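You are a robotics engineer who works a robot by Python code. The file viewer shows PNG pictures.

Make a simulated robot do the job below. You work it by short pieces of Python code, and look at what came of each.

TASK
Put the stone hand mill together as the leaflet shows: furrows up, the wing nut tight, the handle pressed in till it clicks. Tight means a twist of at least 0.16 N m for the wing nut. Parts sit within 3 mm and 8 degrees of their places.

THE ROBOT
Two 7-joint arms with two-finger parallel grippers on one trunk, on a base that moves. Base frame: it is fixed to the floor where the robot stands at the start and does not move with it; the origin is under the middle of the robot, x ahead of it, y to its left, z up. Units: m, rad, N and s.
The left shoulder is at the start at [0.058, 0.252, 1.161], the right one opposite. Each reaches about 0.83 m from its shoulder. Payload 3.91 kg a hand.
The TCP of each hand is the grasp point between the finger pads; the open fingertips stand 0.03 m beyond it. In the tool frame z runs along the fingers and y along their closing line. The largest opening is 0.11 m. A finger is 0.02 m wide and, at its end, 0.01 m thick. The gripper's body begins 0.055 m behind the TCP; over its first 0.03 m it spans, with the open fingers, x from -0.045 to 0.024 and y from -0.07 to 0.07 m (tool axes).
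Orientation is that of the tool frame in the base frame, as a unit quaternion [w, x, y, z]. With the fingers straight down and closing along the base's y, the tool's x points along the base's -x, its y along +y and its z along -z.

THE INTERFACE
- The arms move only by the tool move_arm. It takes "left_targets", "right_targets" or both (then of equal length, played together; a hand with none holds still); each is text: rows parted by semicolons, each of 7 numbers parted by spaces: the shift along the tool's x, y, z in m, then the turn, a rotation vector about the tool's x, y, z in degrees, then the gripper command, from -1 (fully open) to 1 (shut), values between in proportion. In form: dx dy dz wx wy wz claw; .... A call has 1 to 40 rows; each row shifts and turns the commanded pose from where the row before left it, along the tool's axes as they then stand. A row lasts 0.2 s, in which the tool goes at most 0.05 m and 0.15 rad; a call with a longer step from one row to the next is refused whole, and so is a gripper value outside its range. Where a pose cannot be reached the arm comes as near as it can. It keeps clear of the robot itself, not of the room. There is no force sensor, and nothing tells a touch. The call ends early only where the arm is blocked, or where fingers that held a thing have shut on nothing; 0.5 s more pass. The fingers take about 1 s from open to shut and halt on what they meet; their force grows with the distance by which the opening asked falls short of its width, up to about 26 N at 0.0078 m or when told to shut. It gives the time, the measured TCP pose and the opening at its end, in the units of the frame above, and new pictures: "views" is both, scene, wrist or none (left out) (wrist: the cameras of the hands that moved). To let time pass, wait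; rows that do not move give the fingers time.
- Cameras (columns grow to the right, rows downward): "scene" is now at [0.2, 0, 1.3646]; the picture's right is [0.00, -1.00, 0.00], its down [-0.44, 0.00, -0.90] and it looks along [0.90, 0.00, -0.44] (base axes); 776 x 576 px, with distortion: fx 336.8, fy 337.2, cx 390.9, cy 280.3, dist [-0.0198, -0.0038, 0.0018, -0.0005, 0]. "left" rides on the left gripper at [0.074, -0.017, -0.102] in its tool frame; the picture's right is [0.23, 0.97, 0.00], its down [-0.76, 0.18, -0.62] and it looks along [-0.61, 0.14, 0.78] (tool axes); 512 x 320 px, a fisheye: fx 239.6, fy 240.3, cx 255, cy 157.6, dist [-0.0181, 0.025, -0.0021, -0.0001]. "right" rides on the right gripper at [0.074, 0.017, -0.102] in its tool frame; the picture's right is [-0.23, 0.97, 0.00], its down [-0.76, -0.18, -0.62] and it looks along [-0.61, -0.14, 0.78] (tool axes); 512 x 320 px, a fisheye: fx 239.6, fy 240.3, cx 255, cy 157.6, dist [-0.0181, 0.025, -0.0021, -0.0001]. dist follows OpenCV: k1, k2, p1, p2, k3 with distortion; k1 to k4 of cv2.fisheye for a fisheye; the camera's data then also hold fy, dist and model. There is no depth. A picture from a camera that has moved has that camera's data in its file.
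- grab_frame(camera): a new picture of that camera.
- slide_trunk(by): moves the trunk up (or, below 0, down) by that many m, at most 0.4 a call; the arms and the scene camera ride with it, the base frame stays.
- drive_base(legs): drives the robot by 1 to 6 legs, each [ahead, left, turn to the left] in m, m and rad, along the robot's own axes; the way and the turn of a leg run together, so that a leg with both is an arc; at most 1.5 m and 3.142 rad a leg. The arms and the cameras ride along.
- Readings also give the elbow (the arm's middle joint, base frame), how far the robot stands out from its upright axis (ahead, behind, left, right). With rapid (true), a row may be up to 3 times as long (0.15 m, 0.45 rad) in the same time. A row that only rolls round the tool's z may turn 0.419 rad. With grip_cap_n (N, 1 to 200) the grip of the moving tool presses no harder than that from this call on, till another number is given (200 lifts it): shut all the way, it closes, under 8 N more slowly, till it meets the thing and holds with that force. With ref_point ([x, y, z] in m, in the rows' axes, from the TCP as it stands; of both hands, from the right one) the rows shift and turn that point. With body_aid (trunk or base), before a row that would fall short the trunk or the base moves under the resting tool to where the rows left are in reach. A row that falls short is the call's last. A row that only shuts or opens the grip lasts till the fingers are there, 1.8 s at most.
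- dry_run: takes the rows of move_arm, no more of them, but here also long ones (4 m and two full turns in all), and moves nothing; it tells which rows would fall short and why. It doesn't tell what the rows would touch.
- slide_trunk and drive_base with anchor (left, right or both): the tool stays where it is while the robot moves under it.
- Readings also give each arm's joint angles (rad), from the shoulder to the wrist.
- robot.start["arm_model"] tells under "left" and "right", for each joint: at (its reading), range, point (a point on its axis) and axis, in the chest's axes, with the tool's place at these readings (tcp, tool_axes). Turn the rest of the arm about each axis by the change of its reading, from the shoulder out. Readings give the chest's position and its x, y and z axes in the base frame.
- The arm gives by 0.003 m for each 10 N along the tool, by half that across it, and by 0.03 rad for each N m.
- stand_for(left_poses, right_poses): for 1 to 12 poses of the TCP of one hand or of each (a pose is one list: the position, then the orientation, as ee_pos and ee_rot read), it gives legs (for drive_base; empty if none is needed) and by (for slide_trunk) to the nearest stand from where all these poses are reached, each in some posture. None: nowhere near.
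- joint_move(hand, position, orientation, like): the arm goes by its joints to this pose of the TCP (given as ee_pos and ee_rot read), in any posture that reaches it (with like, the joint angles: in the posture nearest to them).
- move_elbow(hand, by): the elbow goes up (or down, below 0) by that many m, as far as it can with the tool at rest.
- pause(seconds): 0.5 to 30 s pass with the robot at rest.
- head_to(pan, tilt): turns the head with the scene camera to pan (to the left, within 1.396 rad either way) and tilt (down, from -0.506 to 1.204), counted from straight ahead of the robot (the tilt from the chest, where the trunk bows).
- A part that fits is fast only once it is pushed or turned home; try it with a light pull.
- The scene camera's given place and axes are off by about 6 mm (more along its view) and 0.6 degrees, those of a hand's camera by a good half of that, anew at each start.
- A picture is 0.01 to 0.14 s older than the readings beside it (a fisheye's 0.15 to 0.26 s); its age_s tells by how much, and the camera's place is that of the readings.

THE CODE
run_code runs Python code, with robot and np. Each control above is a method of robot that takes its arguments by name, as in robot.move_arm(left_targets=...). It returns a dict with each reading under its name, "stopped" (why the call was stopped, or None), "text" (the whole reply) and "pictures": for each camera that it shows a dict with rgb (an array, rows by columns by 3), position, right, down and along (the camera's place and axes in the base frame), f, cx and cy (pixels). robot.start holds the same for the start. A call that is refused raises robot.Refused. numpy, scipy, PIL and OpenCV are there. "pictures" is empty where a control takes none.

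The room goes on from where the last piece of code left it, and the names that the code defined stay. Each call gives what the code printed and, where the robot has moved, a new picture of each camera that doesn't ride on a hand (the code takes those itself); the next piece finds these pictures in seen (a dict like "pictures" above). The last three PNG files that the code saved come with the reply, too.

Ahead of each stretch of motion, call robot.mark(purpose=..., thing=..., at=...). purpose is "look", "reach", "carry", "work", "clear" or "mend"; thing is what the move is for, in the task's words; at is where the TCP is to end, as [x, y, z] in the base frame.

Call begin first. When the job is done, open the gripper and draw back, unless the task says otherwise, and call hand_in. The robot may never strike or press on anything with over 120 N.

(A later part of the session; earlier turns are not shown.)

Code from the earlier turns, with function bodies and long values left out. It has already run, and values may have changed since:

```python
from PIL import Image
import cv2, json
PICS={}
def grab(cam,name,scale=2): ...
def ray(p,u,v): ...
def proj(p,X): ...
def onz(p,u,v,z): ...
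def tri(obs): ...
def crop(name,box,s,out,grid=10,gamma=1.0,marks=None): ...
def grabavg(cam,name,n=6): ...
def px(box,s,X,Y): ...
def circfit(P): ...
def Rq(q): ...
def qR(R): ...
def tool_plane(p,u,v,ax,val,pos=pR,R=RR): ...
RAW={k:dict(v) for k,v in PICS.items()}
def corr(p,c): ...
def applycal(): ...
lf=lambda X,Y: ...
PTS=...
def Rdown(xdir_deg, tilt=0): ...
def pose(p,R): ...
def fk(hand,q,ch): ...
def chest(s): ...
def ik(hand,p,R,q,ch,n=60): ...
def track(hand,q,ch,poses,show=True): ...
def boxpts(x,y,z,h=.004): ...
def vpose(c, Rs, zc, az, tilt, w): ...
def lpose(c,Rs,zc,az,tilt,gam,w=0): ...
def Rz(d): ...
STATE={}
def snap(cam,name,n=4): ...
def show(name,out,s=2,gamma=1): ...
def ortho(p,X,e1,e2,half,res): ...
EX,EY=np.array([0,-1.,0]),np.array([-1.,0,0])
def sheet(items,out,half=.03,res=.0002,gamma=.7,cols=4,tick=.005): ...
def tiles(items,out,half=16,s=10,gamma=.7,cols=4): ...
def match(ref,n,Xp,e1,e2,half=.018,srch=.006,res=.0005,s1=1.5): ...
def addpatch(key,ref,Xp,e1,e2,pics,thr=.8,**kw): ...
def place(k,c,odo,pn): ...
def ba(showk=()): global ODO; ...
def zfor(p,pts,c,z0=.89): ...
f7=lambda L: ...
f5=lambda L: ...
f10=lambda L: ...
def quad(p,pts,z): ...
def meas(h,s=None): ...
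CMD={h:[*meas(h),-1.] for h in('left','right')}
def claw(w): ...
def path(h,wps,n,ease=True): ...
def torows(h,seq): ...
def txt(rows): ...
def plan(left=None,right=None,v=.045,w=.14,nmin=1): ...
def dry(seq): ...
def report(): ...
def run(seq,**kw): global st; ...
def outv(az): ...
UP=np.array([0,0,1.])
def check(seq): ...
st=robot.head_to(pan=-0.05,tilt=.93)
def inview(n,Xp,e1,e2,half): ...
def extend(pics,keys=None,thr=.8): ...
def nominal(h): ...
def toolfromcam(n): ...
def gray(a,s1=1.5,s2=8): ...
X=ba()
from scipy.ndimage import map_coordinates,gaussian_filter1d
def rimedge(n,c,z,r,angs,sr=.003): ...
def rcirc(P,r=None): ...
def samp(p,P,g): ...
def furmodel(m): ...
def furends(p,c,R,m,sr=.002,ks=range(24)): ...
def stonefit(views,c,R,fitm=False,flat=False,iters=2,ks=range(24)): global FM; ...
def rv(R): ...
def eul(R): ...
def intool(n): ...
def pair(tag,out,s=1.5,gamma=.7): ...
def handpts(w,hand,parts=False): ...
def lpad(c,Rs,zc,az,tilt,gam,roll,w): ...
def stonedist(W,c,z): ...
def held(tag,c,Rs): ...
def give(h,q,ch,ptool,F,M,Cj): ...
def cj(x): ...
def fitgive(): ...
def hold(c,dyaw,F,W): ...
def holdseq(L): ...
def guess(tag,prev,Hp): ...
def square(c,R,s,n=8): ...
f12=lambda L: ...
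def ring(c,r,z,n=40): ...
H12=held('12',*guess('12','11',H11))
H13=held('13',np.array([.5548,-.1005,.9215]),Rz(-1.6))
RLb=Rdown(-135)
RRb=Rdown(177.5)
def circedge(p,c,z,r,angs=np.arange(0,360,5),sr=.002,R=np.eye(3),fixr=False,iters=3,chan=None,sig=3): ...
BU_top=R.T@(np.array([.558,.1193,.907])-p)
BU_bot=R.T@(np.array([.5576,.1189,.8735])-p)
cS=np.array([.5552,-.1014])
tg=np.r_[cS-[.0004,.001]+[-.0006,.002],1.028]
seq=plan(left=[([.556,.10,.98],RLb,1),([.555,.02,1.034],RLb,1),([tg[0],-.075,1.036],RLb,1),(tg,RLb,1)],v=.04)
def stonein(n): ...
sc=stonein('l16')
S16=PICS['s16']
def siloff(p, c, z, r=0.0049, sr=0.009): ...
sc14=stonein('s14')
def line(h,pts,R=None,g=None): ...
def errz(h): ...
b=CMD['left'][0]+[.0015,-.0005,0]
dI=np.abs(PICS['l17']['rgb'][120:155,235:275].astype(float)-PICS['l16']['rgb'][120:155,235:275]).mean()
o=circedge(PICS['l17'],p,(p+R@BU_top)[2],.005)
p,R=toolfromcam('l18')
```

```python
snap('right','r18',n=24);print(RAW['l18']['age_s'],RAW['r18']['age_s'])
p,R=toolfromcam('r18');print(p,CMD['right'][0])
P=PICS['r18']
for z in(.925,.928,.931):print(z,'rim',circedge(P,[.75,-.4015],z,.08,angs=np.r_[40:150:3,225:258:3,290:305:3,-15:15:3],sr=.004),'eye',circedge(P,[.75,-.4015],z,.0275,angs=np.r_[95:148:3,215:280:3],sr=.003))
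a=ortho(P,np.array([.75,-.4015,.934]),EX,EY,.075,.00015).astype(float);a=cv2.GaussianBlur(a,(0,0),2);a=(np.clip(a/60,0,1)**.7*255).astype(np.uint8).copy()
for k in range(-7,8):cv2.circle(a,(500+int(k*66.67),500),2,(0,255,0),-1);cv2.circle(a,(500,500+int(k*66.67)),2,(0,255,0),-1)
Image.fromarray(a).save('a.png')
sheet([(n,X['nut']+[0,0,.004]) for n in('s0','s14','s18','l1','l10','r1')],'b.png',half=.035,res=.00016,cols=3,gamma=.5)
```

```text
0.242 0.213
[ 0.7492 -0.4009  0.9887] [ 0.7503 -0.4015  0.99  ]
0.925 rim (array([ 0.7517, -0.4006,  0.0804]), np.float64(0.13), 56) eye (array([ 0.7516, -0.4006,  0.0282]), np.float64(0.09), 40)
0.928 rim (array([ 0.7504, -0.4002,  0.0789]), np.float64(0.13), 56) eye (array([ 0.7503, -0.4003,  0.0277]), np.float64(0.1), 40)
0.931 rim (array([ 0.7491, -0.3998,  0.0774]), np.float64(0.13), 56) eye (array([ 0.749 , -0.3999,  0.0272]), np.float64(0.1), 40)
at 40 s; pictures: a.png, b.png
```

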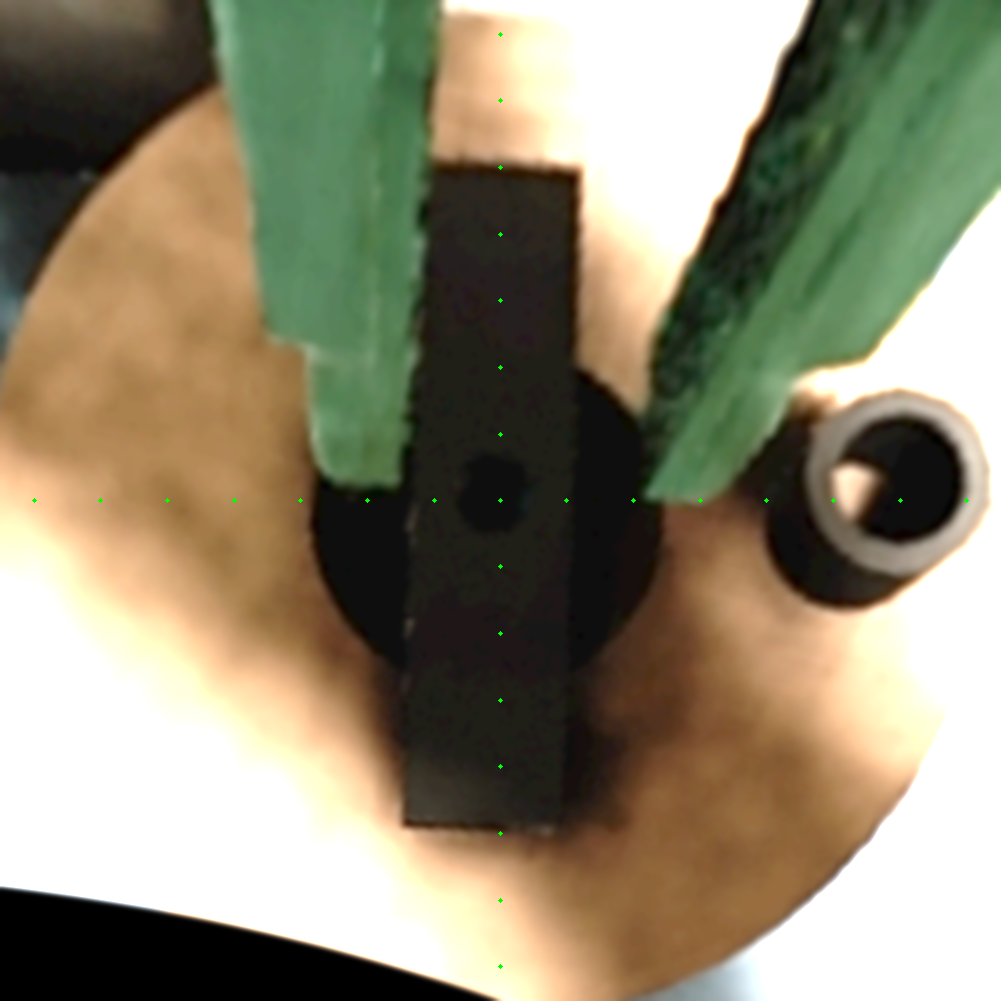

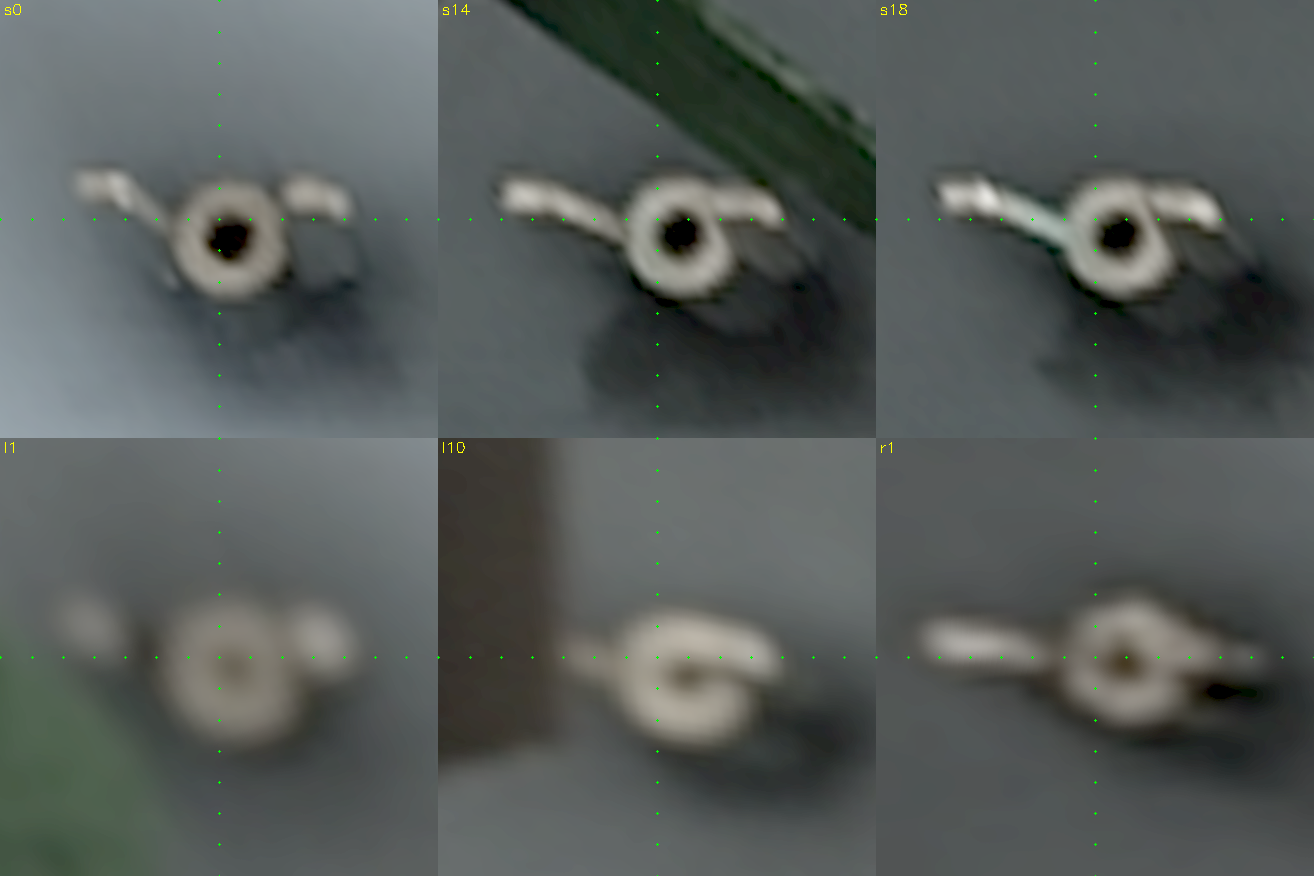

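```python
print('plate screw',tri([('l14',471.5,260),('l15',462.5,283.5),('l1',456,140)]))
print('plate corner',tri([('l0',397,134.5),('l1',453,125),('l14',472.5,238)]))
for n in('l14','l15'):print(STATE[n]['left_elbow'],STATE[n]['stands out'],STATE[n]['robot x, y, heading'])
cN=X['nut'].copy();RLn=Rdown(-93.5)
q=track('left',STATE['l14']['left_joint angles'],chest(st),[('hover',[cN[0],cN[1],.945],RLn)]);print(fk('left',q,chest(st))[2][3])
q=track('left',q,chest(st),[('grip',[cN[0],cN[1],.906],RLn)]);print(fk('left',q,chest(st))[2][3])
```

```text
plate screw (array([0.3868, 0.4889, 0.956 ]), [array([-7.7,  1. ]), array([ 9.1, -2.1]), array([-0.3,  1.1])])
plate corner (array([0.3601, 0.473 , 0.9316]), [array([-0.1,  0.4]), array([ 0.1, -0.6]), array([-0.3,  0.4])])
[0.3654, 0.3457, 1.2225] [0.652, 0.281, 0.57, 0.51] [0.1279, -0.1718, 0.085]
[0.3714, 0.3461, 1.201] [0.651, 0.281, 0.57, 0.51] [0.1279, -0.1718, 0.085]
left hover [ 2.34  1.08 -2.09  1.92 -1.49  1.32 -0.93] err 0.0 elbow [0.31 0.38 1.21]
[0.3139 0.3795 1.2076]
left grip [ 2.27  1.06 -2.12  1.91 -1.54  1.24 -0.92] err 0.0 elbow [0.32 0.38 1.2 ]
[0.3217 0.3772 1.1951]
at 40 s; pictures: none, as the robot has not moved
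```

```python
def still(seq,n=1): return {h:s+[s[-1]]*n for h,s in seq.items()}
b=CMD['left'][0].copy()
robot.mark(purpose='work',thing='brass bush',at=[float(v) for v in b-.0015*UP])
run(line('left',[b-.0015*UP]))
robot.mark(purpose='clear',thing='brass bush',at=[float(cN[0]),float(cN[1]),.95])
b=CMD['left'][0].copy();g=claw(.045)
run(line('left',[b],g=g))
snap('left','l19');stonein('l19')
seq=plan(left=[(b+.055*UP,RLb,g),([.553,-.05,1.035],Rdown(-128),g),([.556,.13,1.01],Rdown(-102),g),([cN[0],cN[1],.95],RLn,g)])
run(still(seq));print(st['left_elbow'])
snap('left','l20');snap('scene','s20')
show('l20','a.png',gamma=.7);crop('s20',(300,250,400,340),9,'c.png',gamma=.6)
```

```text
left [ 0.5537 -0.1021  0.9625] err mm [-2.  -1.2  0.5] deg [ 0.04 -0.11 -0.23] w 0.0209 q [2.292, 0.291, -1.927, 1.854, -1.363, 1.243, -0.967]
right [ 0.7486 -0.4007  0.9907] err mm [-1.7  0.8  0.7] deg [-0.11  0.12 -0.25] w 0.0295 q [2.133, 0.677, -1.742, 1.316, -1.447, 1.518, -2.382]
t 40.5 chest [0.1678, -0.1683, 1.1685] stopped None ["left joints allow a turn about the tool's z of: [1.92, -4.363]"]
left [ 0.5561 -0.1024  0.9608] err mm [ 0.4 -1.5 -1.2] deg [ 0.04 -0.11 -0.23] w 0.0448 q [2.29, 0.29, -1.929, 1.848, -1.365, 1.243, -0.969]
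right [ 0.7495 -0.4012  0.9898] err mm [-0.8  0.3 -0.2] deg [-0.11  0.12 -0.25] w 0.0295 q [2.133, 0.677, -1.742, 1.316, -1.447, 1.518, -2.382]
t 41.4 chest [0.1685, -0.1682, 1.1684] stopped None ["left joints allow a turn about the tool's z of: [1.92, -4.363]"]
l19 stone [ 0.5543 -0.1003  0.9217] [-1.83  0.   -0.  ] ([31], 0.09)
left [0.5612 0.2101 0.9487] err mm [ 0.   0.6 -1.3] deg [ 0.    0.   -0.06] w 0.0448 q [2.384, 1.07, -2.128, 1.918, -1.466, 1.311, -0.935]
right [ 0.7495 -0.4014  0.9899] err mm [-0.8  0.1 -0.1] deg [-0.11  0.12 -0.25] w 0.0295 q [2.133, 0.677, -1.742, 1.316, -1.447, 1.518, -2.382]
t 44.5 chest [0.1685, -0.1683, 1.1686] stopped None ["left joints allow a turn about the tool's z of: [2.094, -3.84]"]
[0.3132, 0.3802, 1.2197]
at 45 s; pictures: scene, a.png, c.png
```

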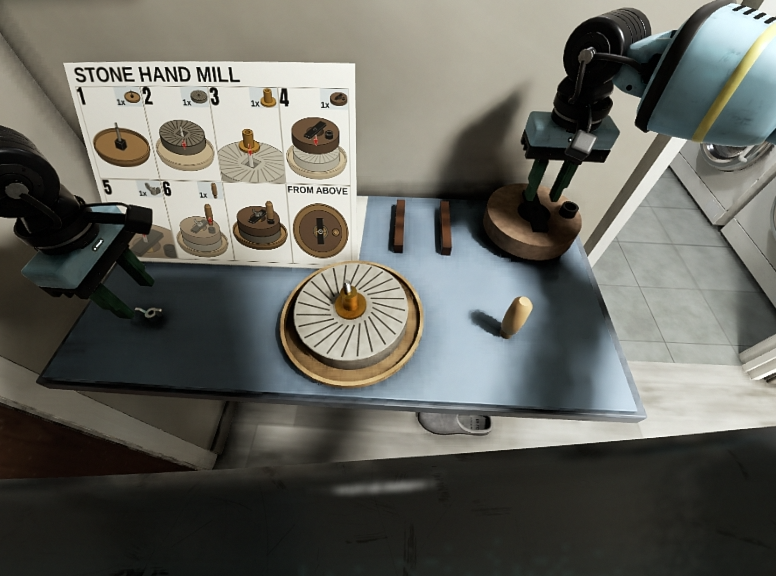

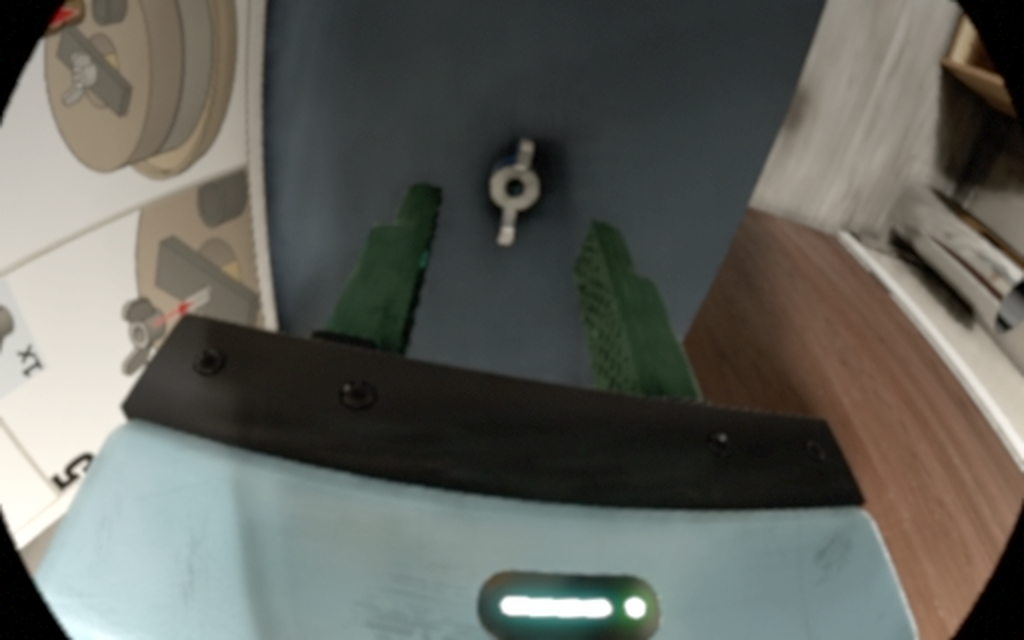

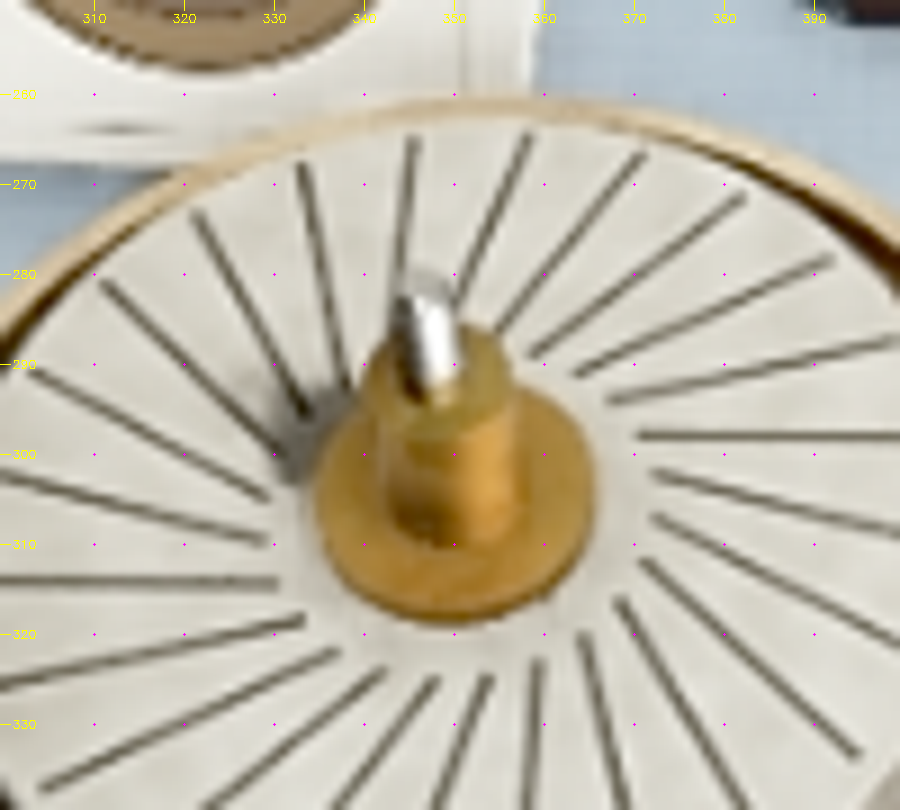

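```python
snap('right','r20',n=12);p,R=toolfromcam('r20');print(p,eul(R@RRb.T))
eye=circedge(PICS['r20'],[.75,-.4015],p[2]-.0621,.028,angs=np.r_[95:148:3,215:280:3],sr=.003);print(eye)
FP=lambda w:np.array([[x,s*(w/2+t),z] for s in(1,-1) for x in(.0096,) for t in(0,) for z in np.linspace(-.02,.03,11)]+[[.0096,s*(w/2+t),.03] for s in(1,-1) for t in(.003,.006,.009)])
crop('r20',(185,70,325,170),9,'a.png',gamma=.5,marks=[FP(.0295)@R.T+p],grid=0)
```

```text
[ 0.7496 -0.4007  0.989 ] [-0.19 -0.13  0.17]
(array([ 0.7511, -0.4007,  0.0281]), np.float64(0.1), 39)
at 45 s; pictures: a.png
```

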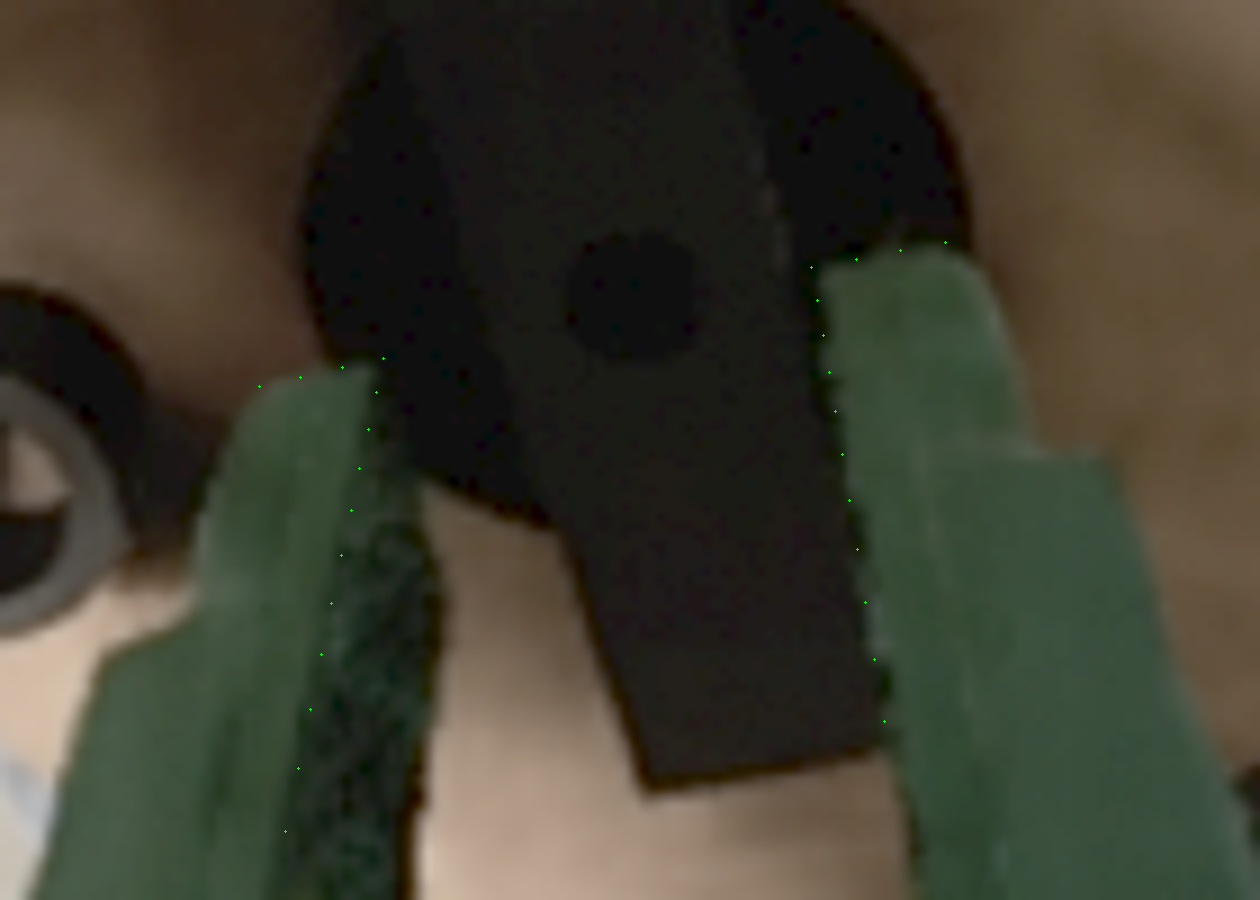

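```python
RRb=Rdown(178.3)
b=CMD['right'][0]+[.0016,.0002,0];g=CMD['right'][2]
robot.mark(purpose='reach',thing='top stone (runner)',at=[float(v) for v in b-.035*UP])
run(still(line('right',[b-UP*z for z in(.006,.018,.028,.035)],R=RRb)))
snap('right','r21',n=6);p,R=toolfromcam('r21');print(p,circedge(PICS['r21'],[.751,-.4005],.9268,.0796,angs=np.r_[60:140:3,232:250:3],sr=.004))
if errz('right')<.0015:
    b=CMD['right'][0].copy();run(line('right',[b],g=1),grip_cap_n=200)
    snap('right','r22',n=12)
    robot.mark(purpose='carry',thing='top stone (runner)',at=[.556,-.101,.982])
    run(still(line('right',[b+UP*z for z in(.005,.012,.018)])))
    snap('right','r23',n=12);snap('scene','s23')
    for n in('r22','r23'):
        p,R=toolfromcam(n);print(n,p,circedge(PICS[n],[.751,-.4005],p[2]-.027,.0796,angs=np.r_[60:140:3,232:250:3],sr=.004))
    a=np.hstack([PICS[n]['rgb'] for n in('r22','r23')]);Image.fromarray((255*(a/255.)**.5).astype(np.uint8)).resize((1536,480),Image.BICUBIC).save('a.png')
    a=np.hstack([PICS[n]['rgb'][160:275,475:595] for n in('s20','s23')]);Image.fromarray((255*(a/255.)**.5).astype(np.uint8)).resize((1440,690),Image.BICUBIC).save('b.png')
```

```text
left [0.5612 0.2102 0.9487] err mm [ 0.   0.7 -1.3] deg [-0.08  0.08 -0.06] w 0.0448 q [2.384, 1.072, -2.128, 1.918, -1.466, 1.309, -0.937]
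right [ 0.7519 -0.4021  0.9554] err mm [ 0.  -0.8  0.4] deg [-0.23  0.12  0.1 ] w 0.0295 q [2.072, 0.67, -1.752, 1.3, -1.478, 1.463, -2.407]
t 45.7 chest [0.1685, -0.1682, 1.1686] stopped None ["right joints allow a turn about the tool's z of: [5.411, -0.524]"]
[ 0.752  -0.4009  0.954 ] (array([ 0.7499, -0.3998,  0.0788]), np.float64(0.1), 31)
left [0.5611 0.2105 0.9486] err mm [-0.1  1.  -1.4] deg [-0.08  0.08 -0.06] w 0.0448 q [2.384, 1.072, -2.128, 1.918, -1.466, 1.309, -0.937]
right [ 0.7527 -0.4006  0.9554] err mm [0.8 0.7 0.4] deg [-0.11  0.    0.1 ] w 0.0239 q [2.072, 0.67, -1.752, 1.3, -1.477, 1.461, -2.407]
t 46.3 chest [0.1685, -0.168, 1.1686] stopped None ["right joints allow a turn about the tool's z of: [5.411, -0.524]"]
left [0.563  0.2086 0.9483] err mm [ 1.8 -0.9 -1.7] deg [-0.08  0.08 -0.06] w 0.0448 q [2.384, 1.07, -2.128, 1.918, -1.466, 1.309, -0.937]
right [ 0.7527 -0.402   0.974 ] err mm [ 0.8 -0.7  1. ] deg [-0.23  0.12  0.1 ] w 0.0239 q [2.1, 0.675, -1.738, 1.309, -1.468, 1.496, -2.405]
t 48.2 chest [0.1691, -0.1674, 1.1692] stopped None ["right joints allow a turn about the tool's z of: [5.411, -0.524]"]
r22 [ 0.7512 -0.4006  0.9549] (array([ 0.7498, -0.4005,  0.0798]), np.float64(0.09), 31)
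r23 [ 0.753  -0.4027  0.9717] (array([ 0.7519, -0.4026,  0.0798]), np.float64(0.11), 31)
at 48 s; pictures: scene, a.png, b.png
```

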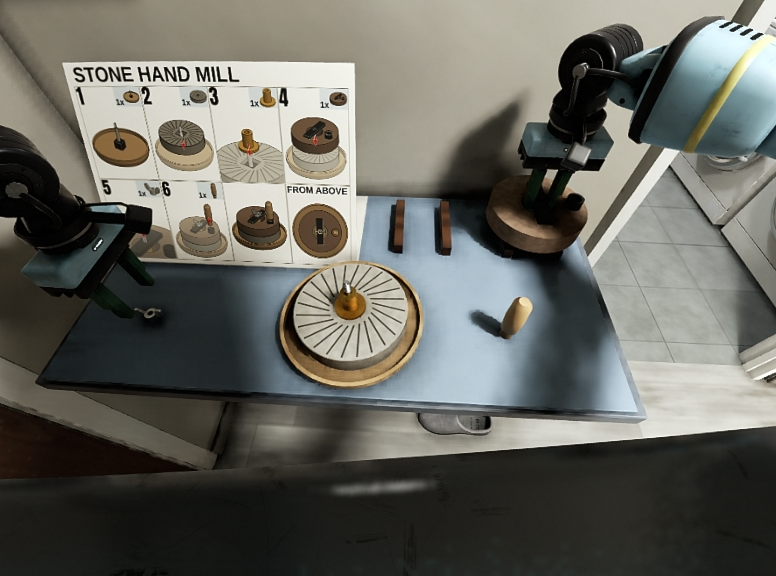

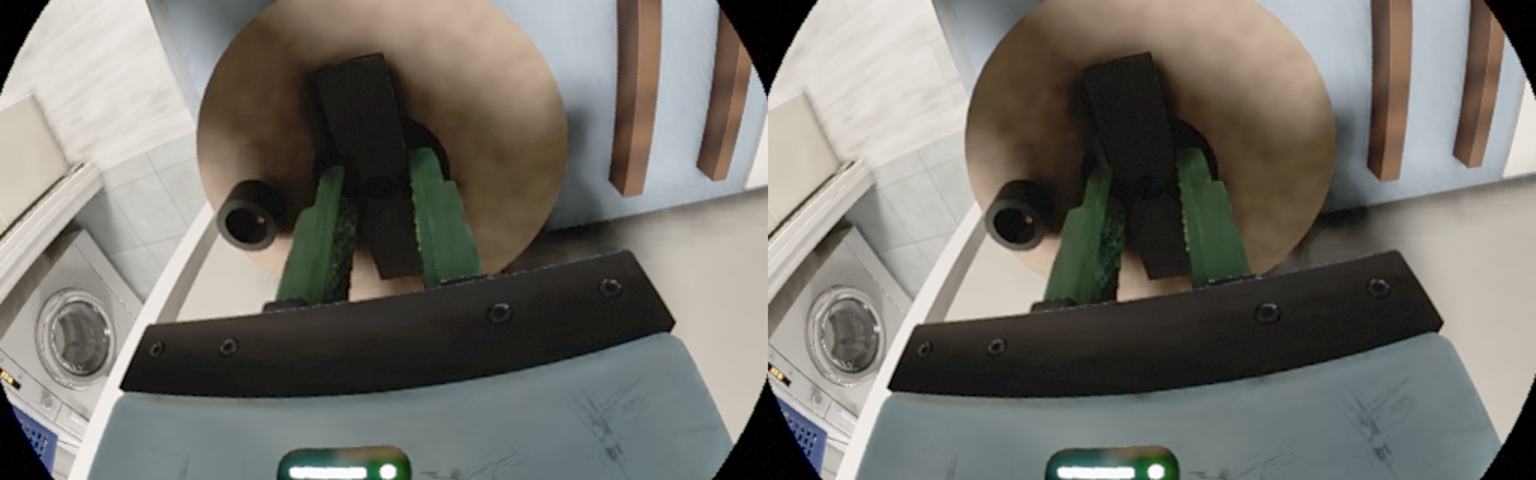

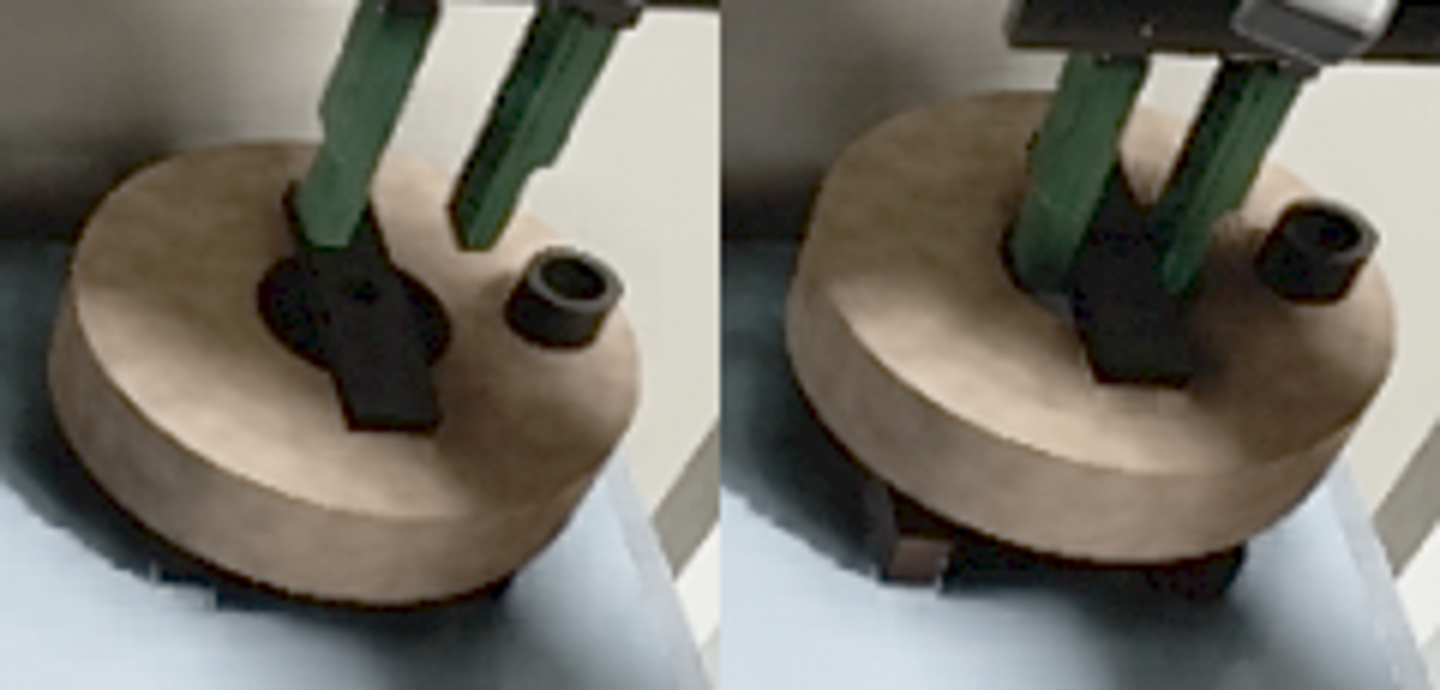

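```python
tg=np.array([.5564,-.1007,1.05])
seq=plan(right=[([.735,-.39,1.025],RRb,1),([.645,-.27,1.057],RRb,1),([.572,-.13,1.056],RRb,1),(tg,RRb,1),(tg-.04*UP,RRb,1)],v=.028)
run(still(seq))
snap('right','r24',n=12);snap('scene','s24');p,R=toolfromcam('r24');print(p)
print('hand',circedge(PICS['r24'],p,p[2]-.0267,.0796,angs=np.r_[60:140:3,232:250:3],sr=.003))
for n,rn in(('s23','r23'),('s24','r24')):
    pp=(toolfromcam(rn)[0]+meas('right',STATE[rn])[0])/2
    print(n,pp,circedge(PICS[n],pp,pp[2]-.0267,.0796,angs=np.r_[70:280:3],sr=.003))
show('r24','a.png',gamma=.5);crop('s24',(265,215,440,395),6,'c.png',gamma=.5)
```

```text
left [0.5626 0.209  0.9482] err mm [ 1.4 -0.5 -1.8] deg [-0.08  0.08 -0.06] w 0.0448 q [2.391, 1.072, -2.124, 1.92, -1.464, 1.314, -0.935]
right [ 0.5561 -0.1007  1.0109] err mm [-0.3  0.   0.9] deg [-0.23  0.12  0.1 ] w 0.0239 q [2.215, 0.141, -1.682, 1.679, -1.365, 1.473, -1.511]
t 53.3 chest [0.1691, -0.1672, 1.1672] stopped None ["right joints allow a turn about the tool's z of: [4.887, -1.396]"]
[ 0.5559 -0.0995  1.0118]
hand (array([ 0.5541, -0.0997,  0.0797]), np.float64(0.07), 31)
s23 [ 0.7529 -0.4024  0.9729] (array([ 0.75  , -0.4027,  0.0798]), np.float64(0.18), 68)
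s24 [ 0.556  -0.1001  1.0114] (array([ 0.5534, -0.1009,  0.0796]), np.float64(0.1), 68)
at 53 s; pictures: scene, a.png, c.png
```

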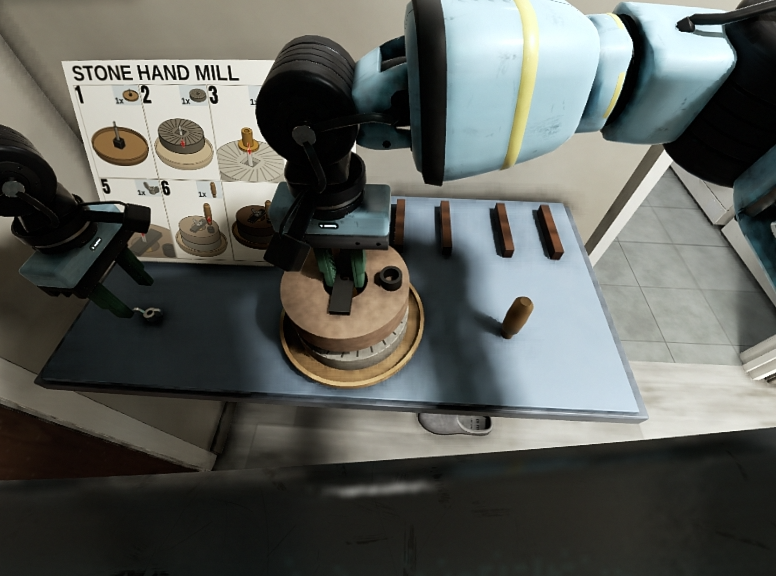

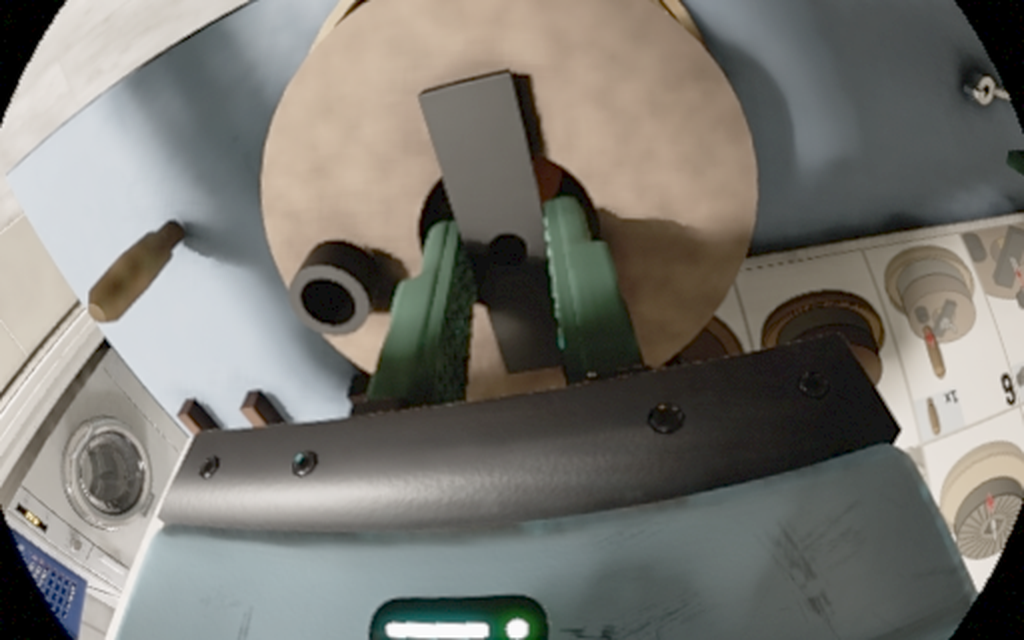

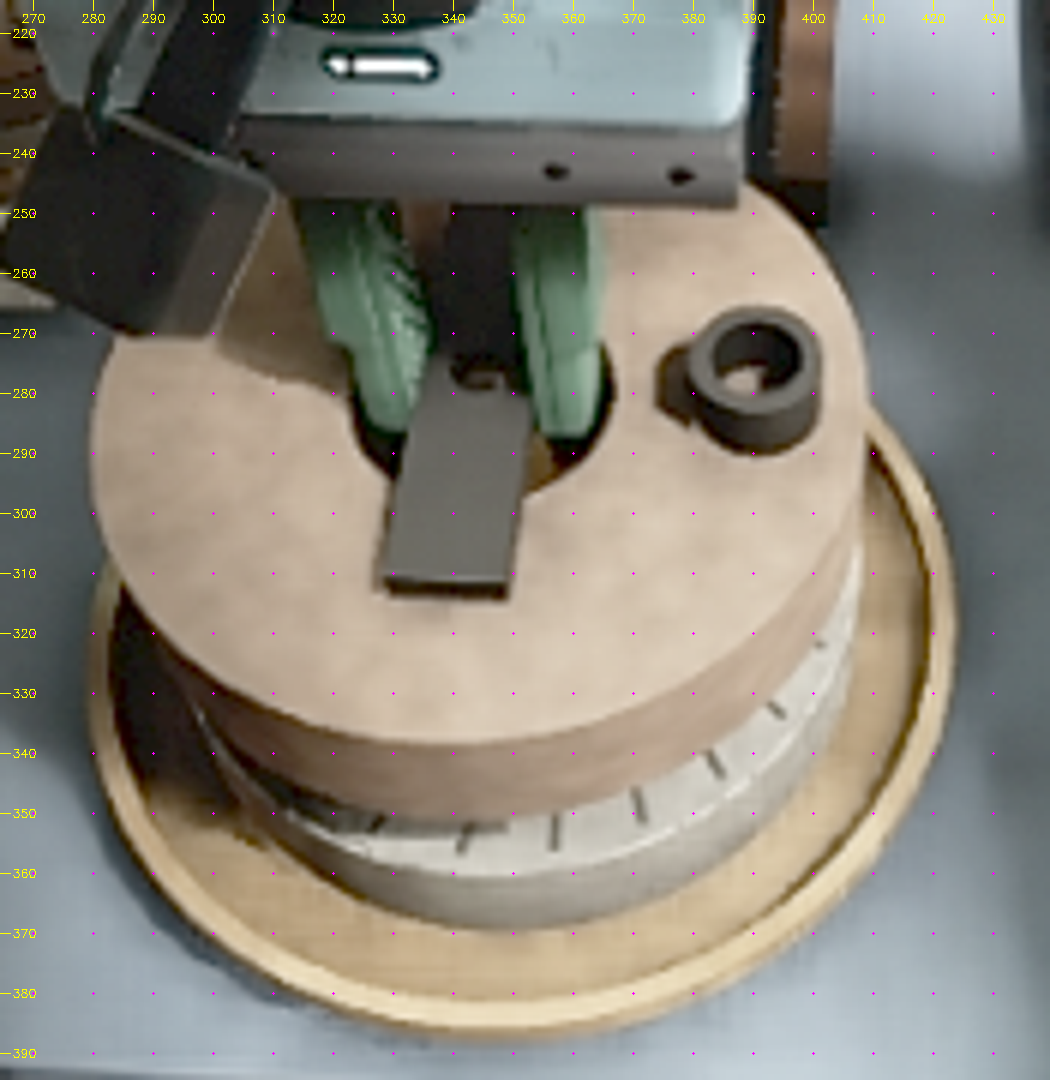

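```python
b=CMD['right'][0]+[.0022,-.0006,0]
run(still(line('right',[b-UP*z for z in(.001,.004,.008,.012,.015)])))
snap('right','r25',n=8);p,R=toolfromcam('r25');o=circedge(PICS['r25'],p,p[2]-.0267,.0796,angs=np.r_[60:140:3,232:250:3],sr=.003);print(p,o)
if errz('right')<.003 and abs(o[0][2]-.0797)<.0008:
    run(still(line('right',[b-UP*z for z in(.019,.023,.027,.0305)])))
snap('right','r26',n=8);snap('scene','s26');p,R=toolfromcam('r26');print(p,circedge(PICS['r26'],p,p[2]-.0267,.0796,angs=np.r_[60:140:3,232:250:3],sr=.003))
show('r26','a.png',gamma=.5);crop('s26',(265,215,440,395),6,'c.png',gamma=.5)
```

```text
left [0.5627 0.2091 0.9479] err mm [ 1.5 -0.4 -2.1] deg [-0.08  0.08 -0.06] w 0.0448 q [2.386, 1.07, -2.128, 1.918, -1.466, 1.311, -0.935]
right [ 0.5586 -0.1021  0.994 ] err mm [ 0.  -0.8 -1. ] deg [-0.23  0.12  0.1 ] w 0.0239 q [2.187, 0.143, -1.712, 1.679, -1.393, 1.443, -1.515]
t 55.7 chest [0.1694, -0.1677, 1.1683] stopped None ["right joints allow a turn about the tool's z of: [4.887, -1.396]"]
[ 0.5576 -0.1006  0.9949] (array([ 0.556 , -0.1006,  0.0797]), np.float64(0.09), 31)
left [0.5626 0.2107 0.9493] err mm [ 1.4  1.2 -0.7] deg [-0.08  0.08 -0.06] w 0.0448 q [2.384, 1.07, -2.128, 1.918, -1.466, 1.309, -0.937]
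right [ 0.5581 -0.1025  0.9832] err mm [-0.5 -1.2  3.7] deg [-0.11  0.23  0.1 ] w 0.0239 q [2.169, 0.143, -1.723, 1.681, -1.408, 1.429, -1.513]
t 56.8 chest [0.1686, -0.168, 1.1681] stopped None ["right joints allow a turn about the tool's z of: [4.887, -1.396]"]
[ 0.5569 -0.1009  0.9846] (array([ 0.5552, -0.1007,  0.0797]), np.float64(0.09), 31)
at 57 s; pictures: scene, a.png, c.png
```

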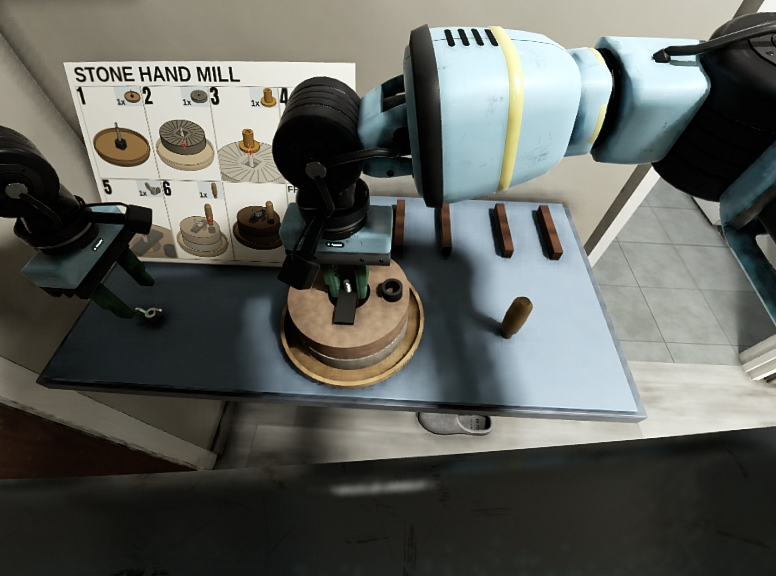

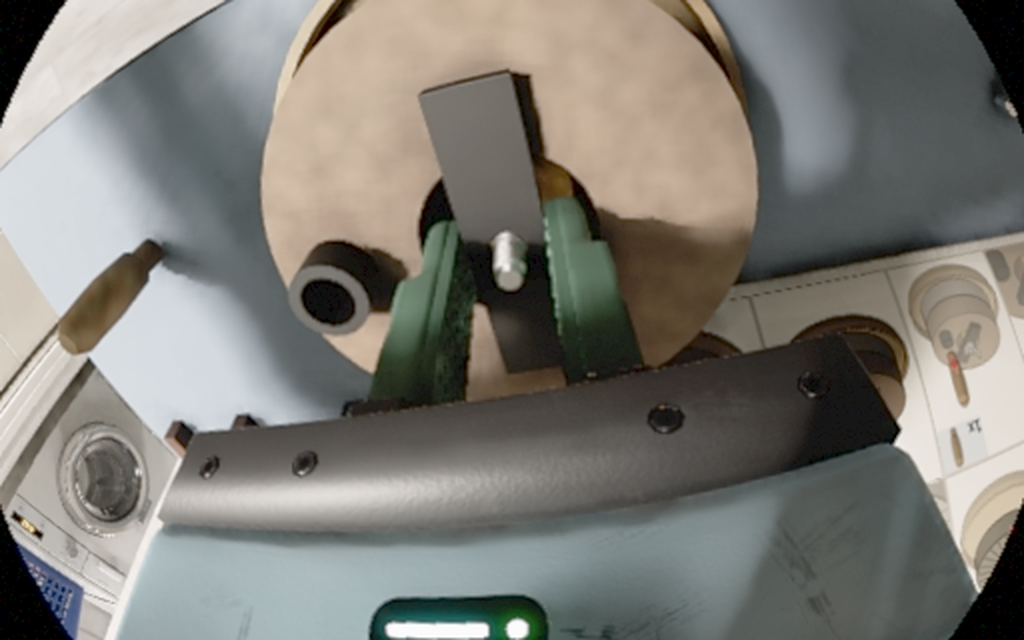

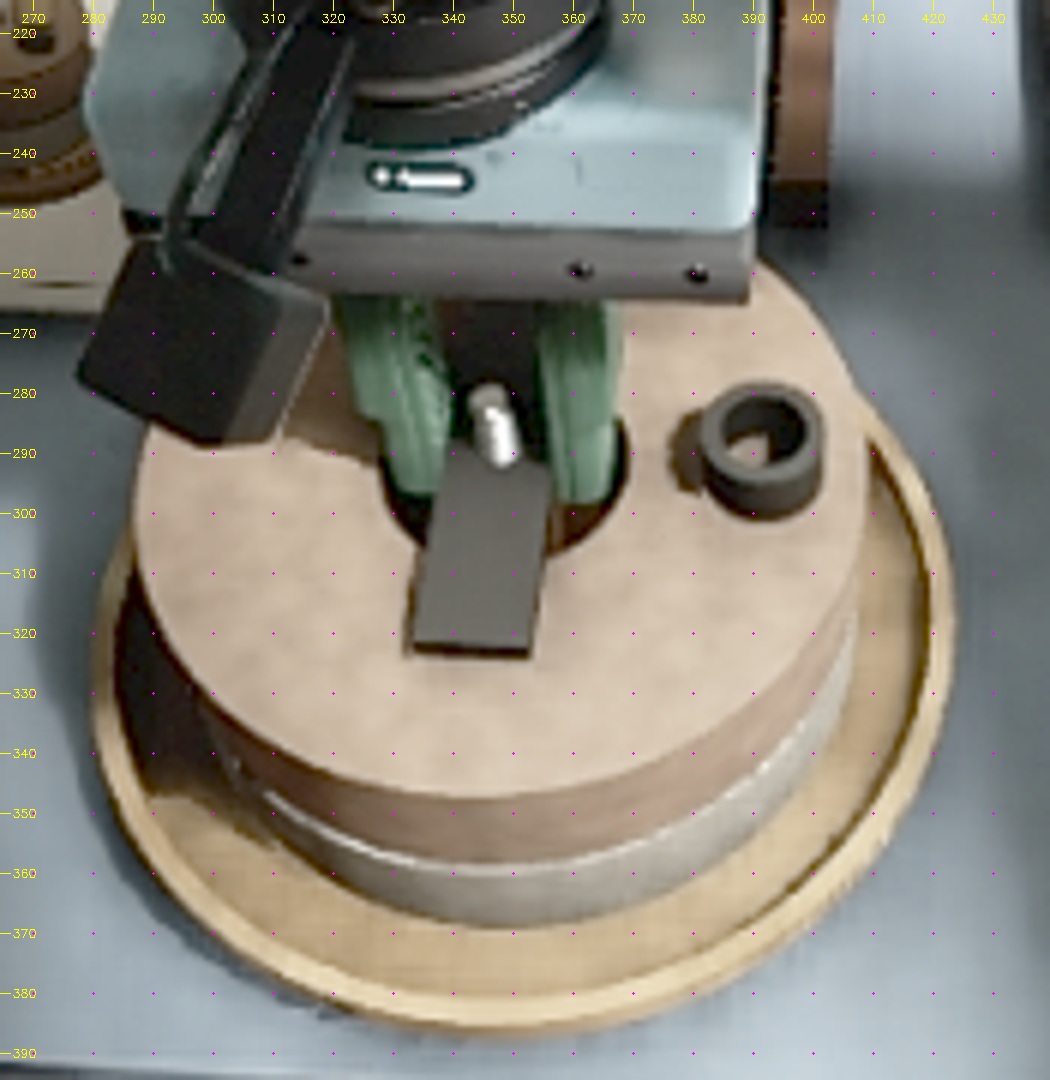

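```python
cH=X['handle'].copy()
robot.mark(purpose='clear',thing='top stone (runner)',at=[float(cH[0]),float(cH[1]),1.01])
b=CMD['right'][0]+.003*UP;g=claw(.029)
run({'right':[(b,RRb,1),(b,RRb,g)]})
seq=plan(right=[(b+.03*UP,RRb,g),([.555,-.14,1.035],RRb,g),([.546,-.29,1.03],RRb,claw(.055)),([cH[0],cH[1],1.01],RRb,claw(.055))],v=.04)
run(still(seq))
snap('right','r27');snap('scene','s27');snap('left','l27',n=12)
print(circedge(PICS['s27'],cS,.957,.0796,sr=.003),circedge(PICS['s26'],cS,.957,.0796,angs=np.r_[70:280:3],sr=.003))
show('r27','a.png',gamma=.6);crop('s27',(265,235,440,395),6,'b.png',gamma=.5);crop('l27',(225,55,290,135),12,'c.png',gamma=.45)
```

```text
left [0.5625 0.2103 0.9493] err mm [ 1.3  0.8 -0.7] deg [-0.08  0.08 -0.06] w 0.0448 q [2.384, 1.07, -2.128, 1.918, -1.466, 1.309, -0.937]
right [ 0.558  -0.1015  0.9841] err mm [-0.6 -0.2  1.6] deg [-0.23  0.23  0.1 ] w 0.0288 q [2.166, 0.141, -1.723, 1.679, -1.41, 1.429, -1.513]
t 57.7 chest [0.1685, -0.1684, 1.168] stopped None ["right joints allow a turn about the tool's z of: [4.887, -1.396]"]
left [0.5625 0.2103 0.9497] err mm [ 1.3  0.8 -0.3] deg [-0.08  0.08 -0.06] w 0.0448 q [2.384, 1.07, -2.128, 1.918, -1.466, 1.309, -0.937]
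right [ 0.5421 -0.3302  1.0113] err mm [-0.6 -1.1  1.3] deg [ 0.11 -0.   -0.13] w 0.0562 q [2.251, 0.852, -1.728, 2.187, -1.415, 1.503, -1.71]
t 60.9 chest [0.1685, -0.1684, 1.1682] stopped None ["right joints allow a turn about the tool's z of: [4.712, -1.222]"]
(array([ 0.5557, -0.1022,  0.0798]), np.float64(0.1), 72) (array([ 0.5558, -0.102 ,  0.0798]), np.float64(0.12), 70)
at 61 s; pictures: scene, a.png, b.png, c.png
```

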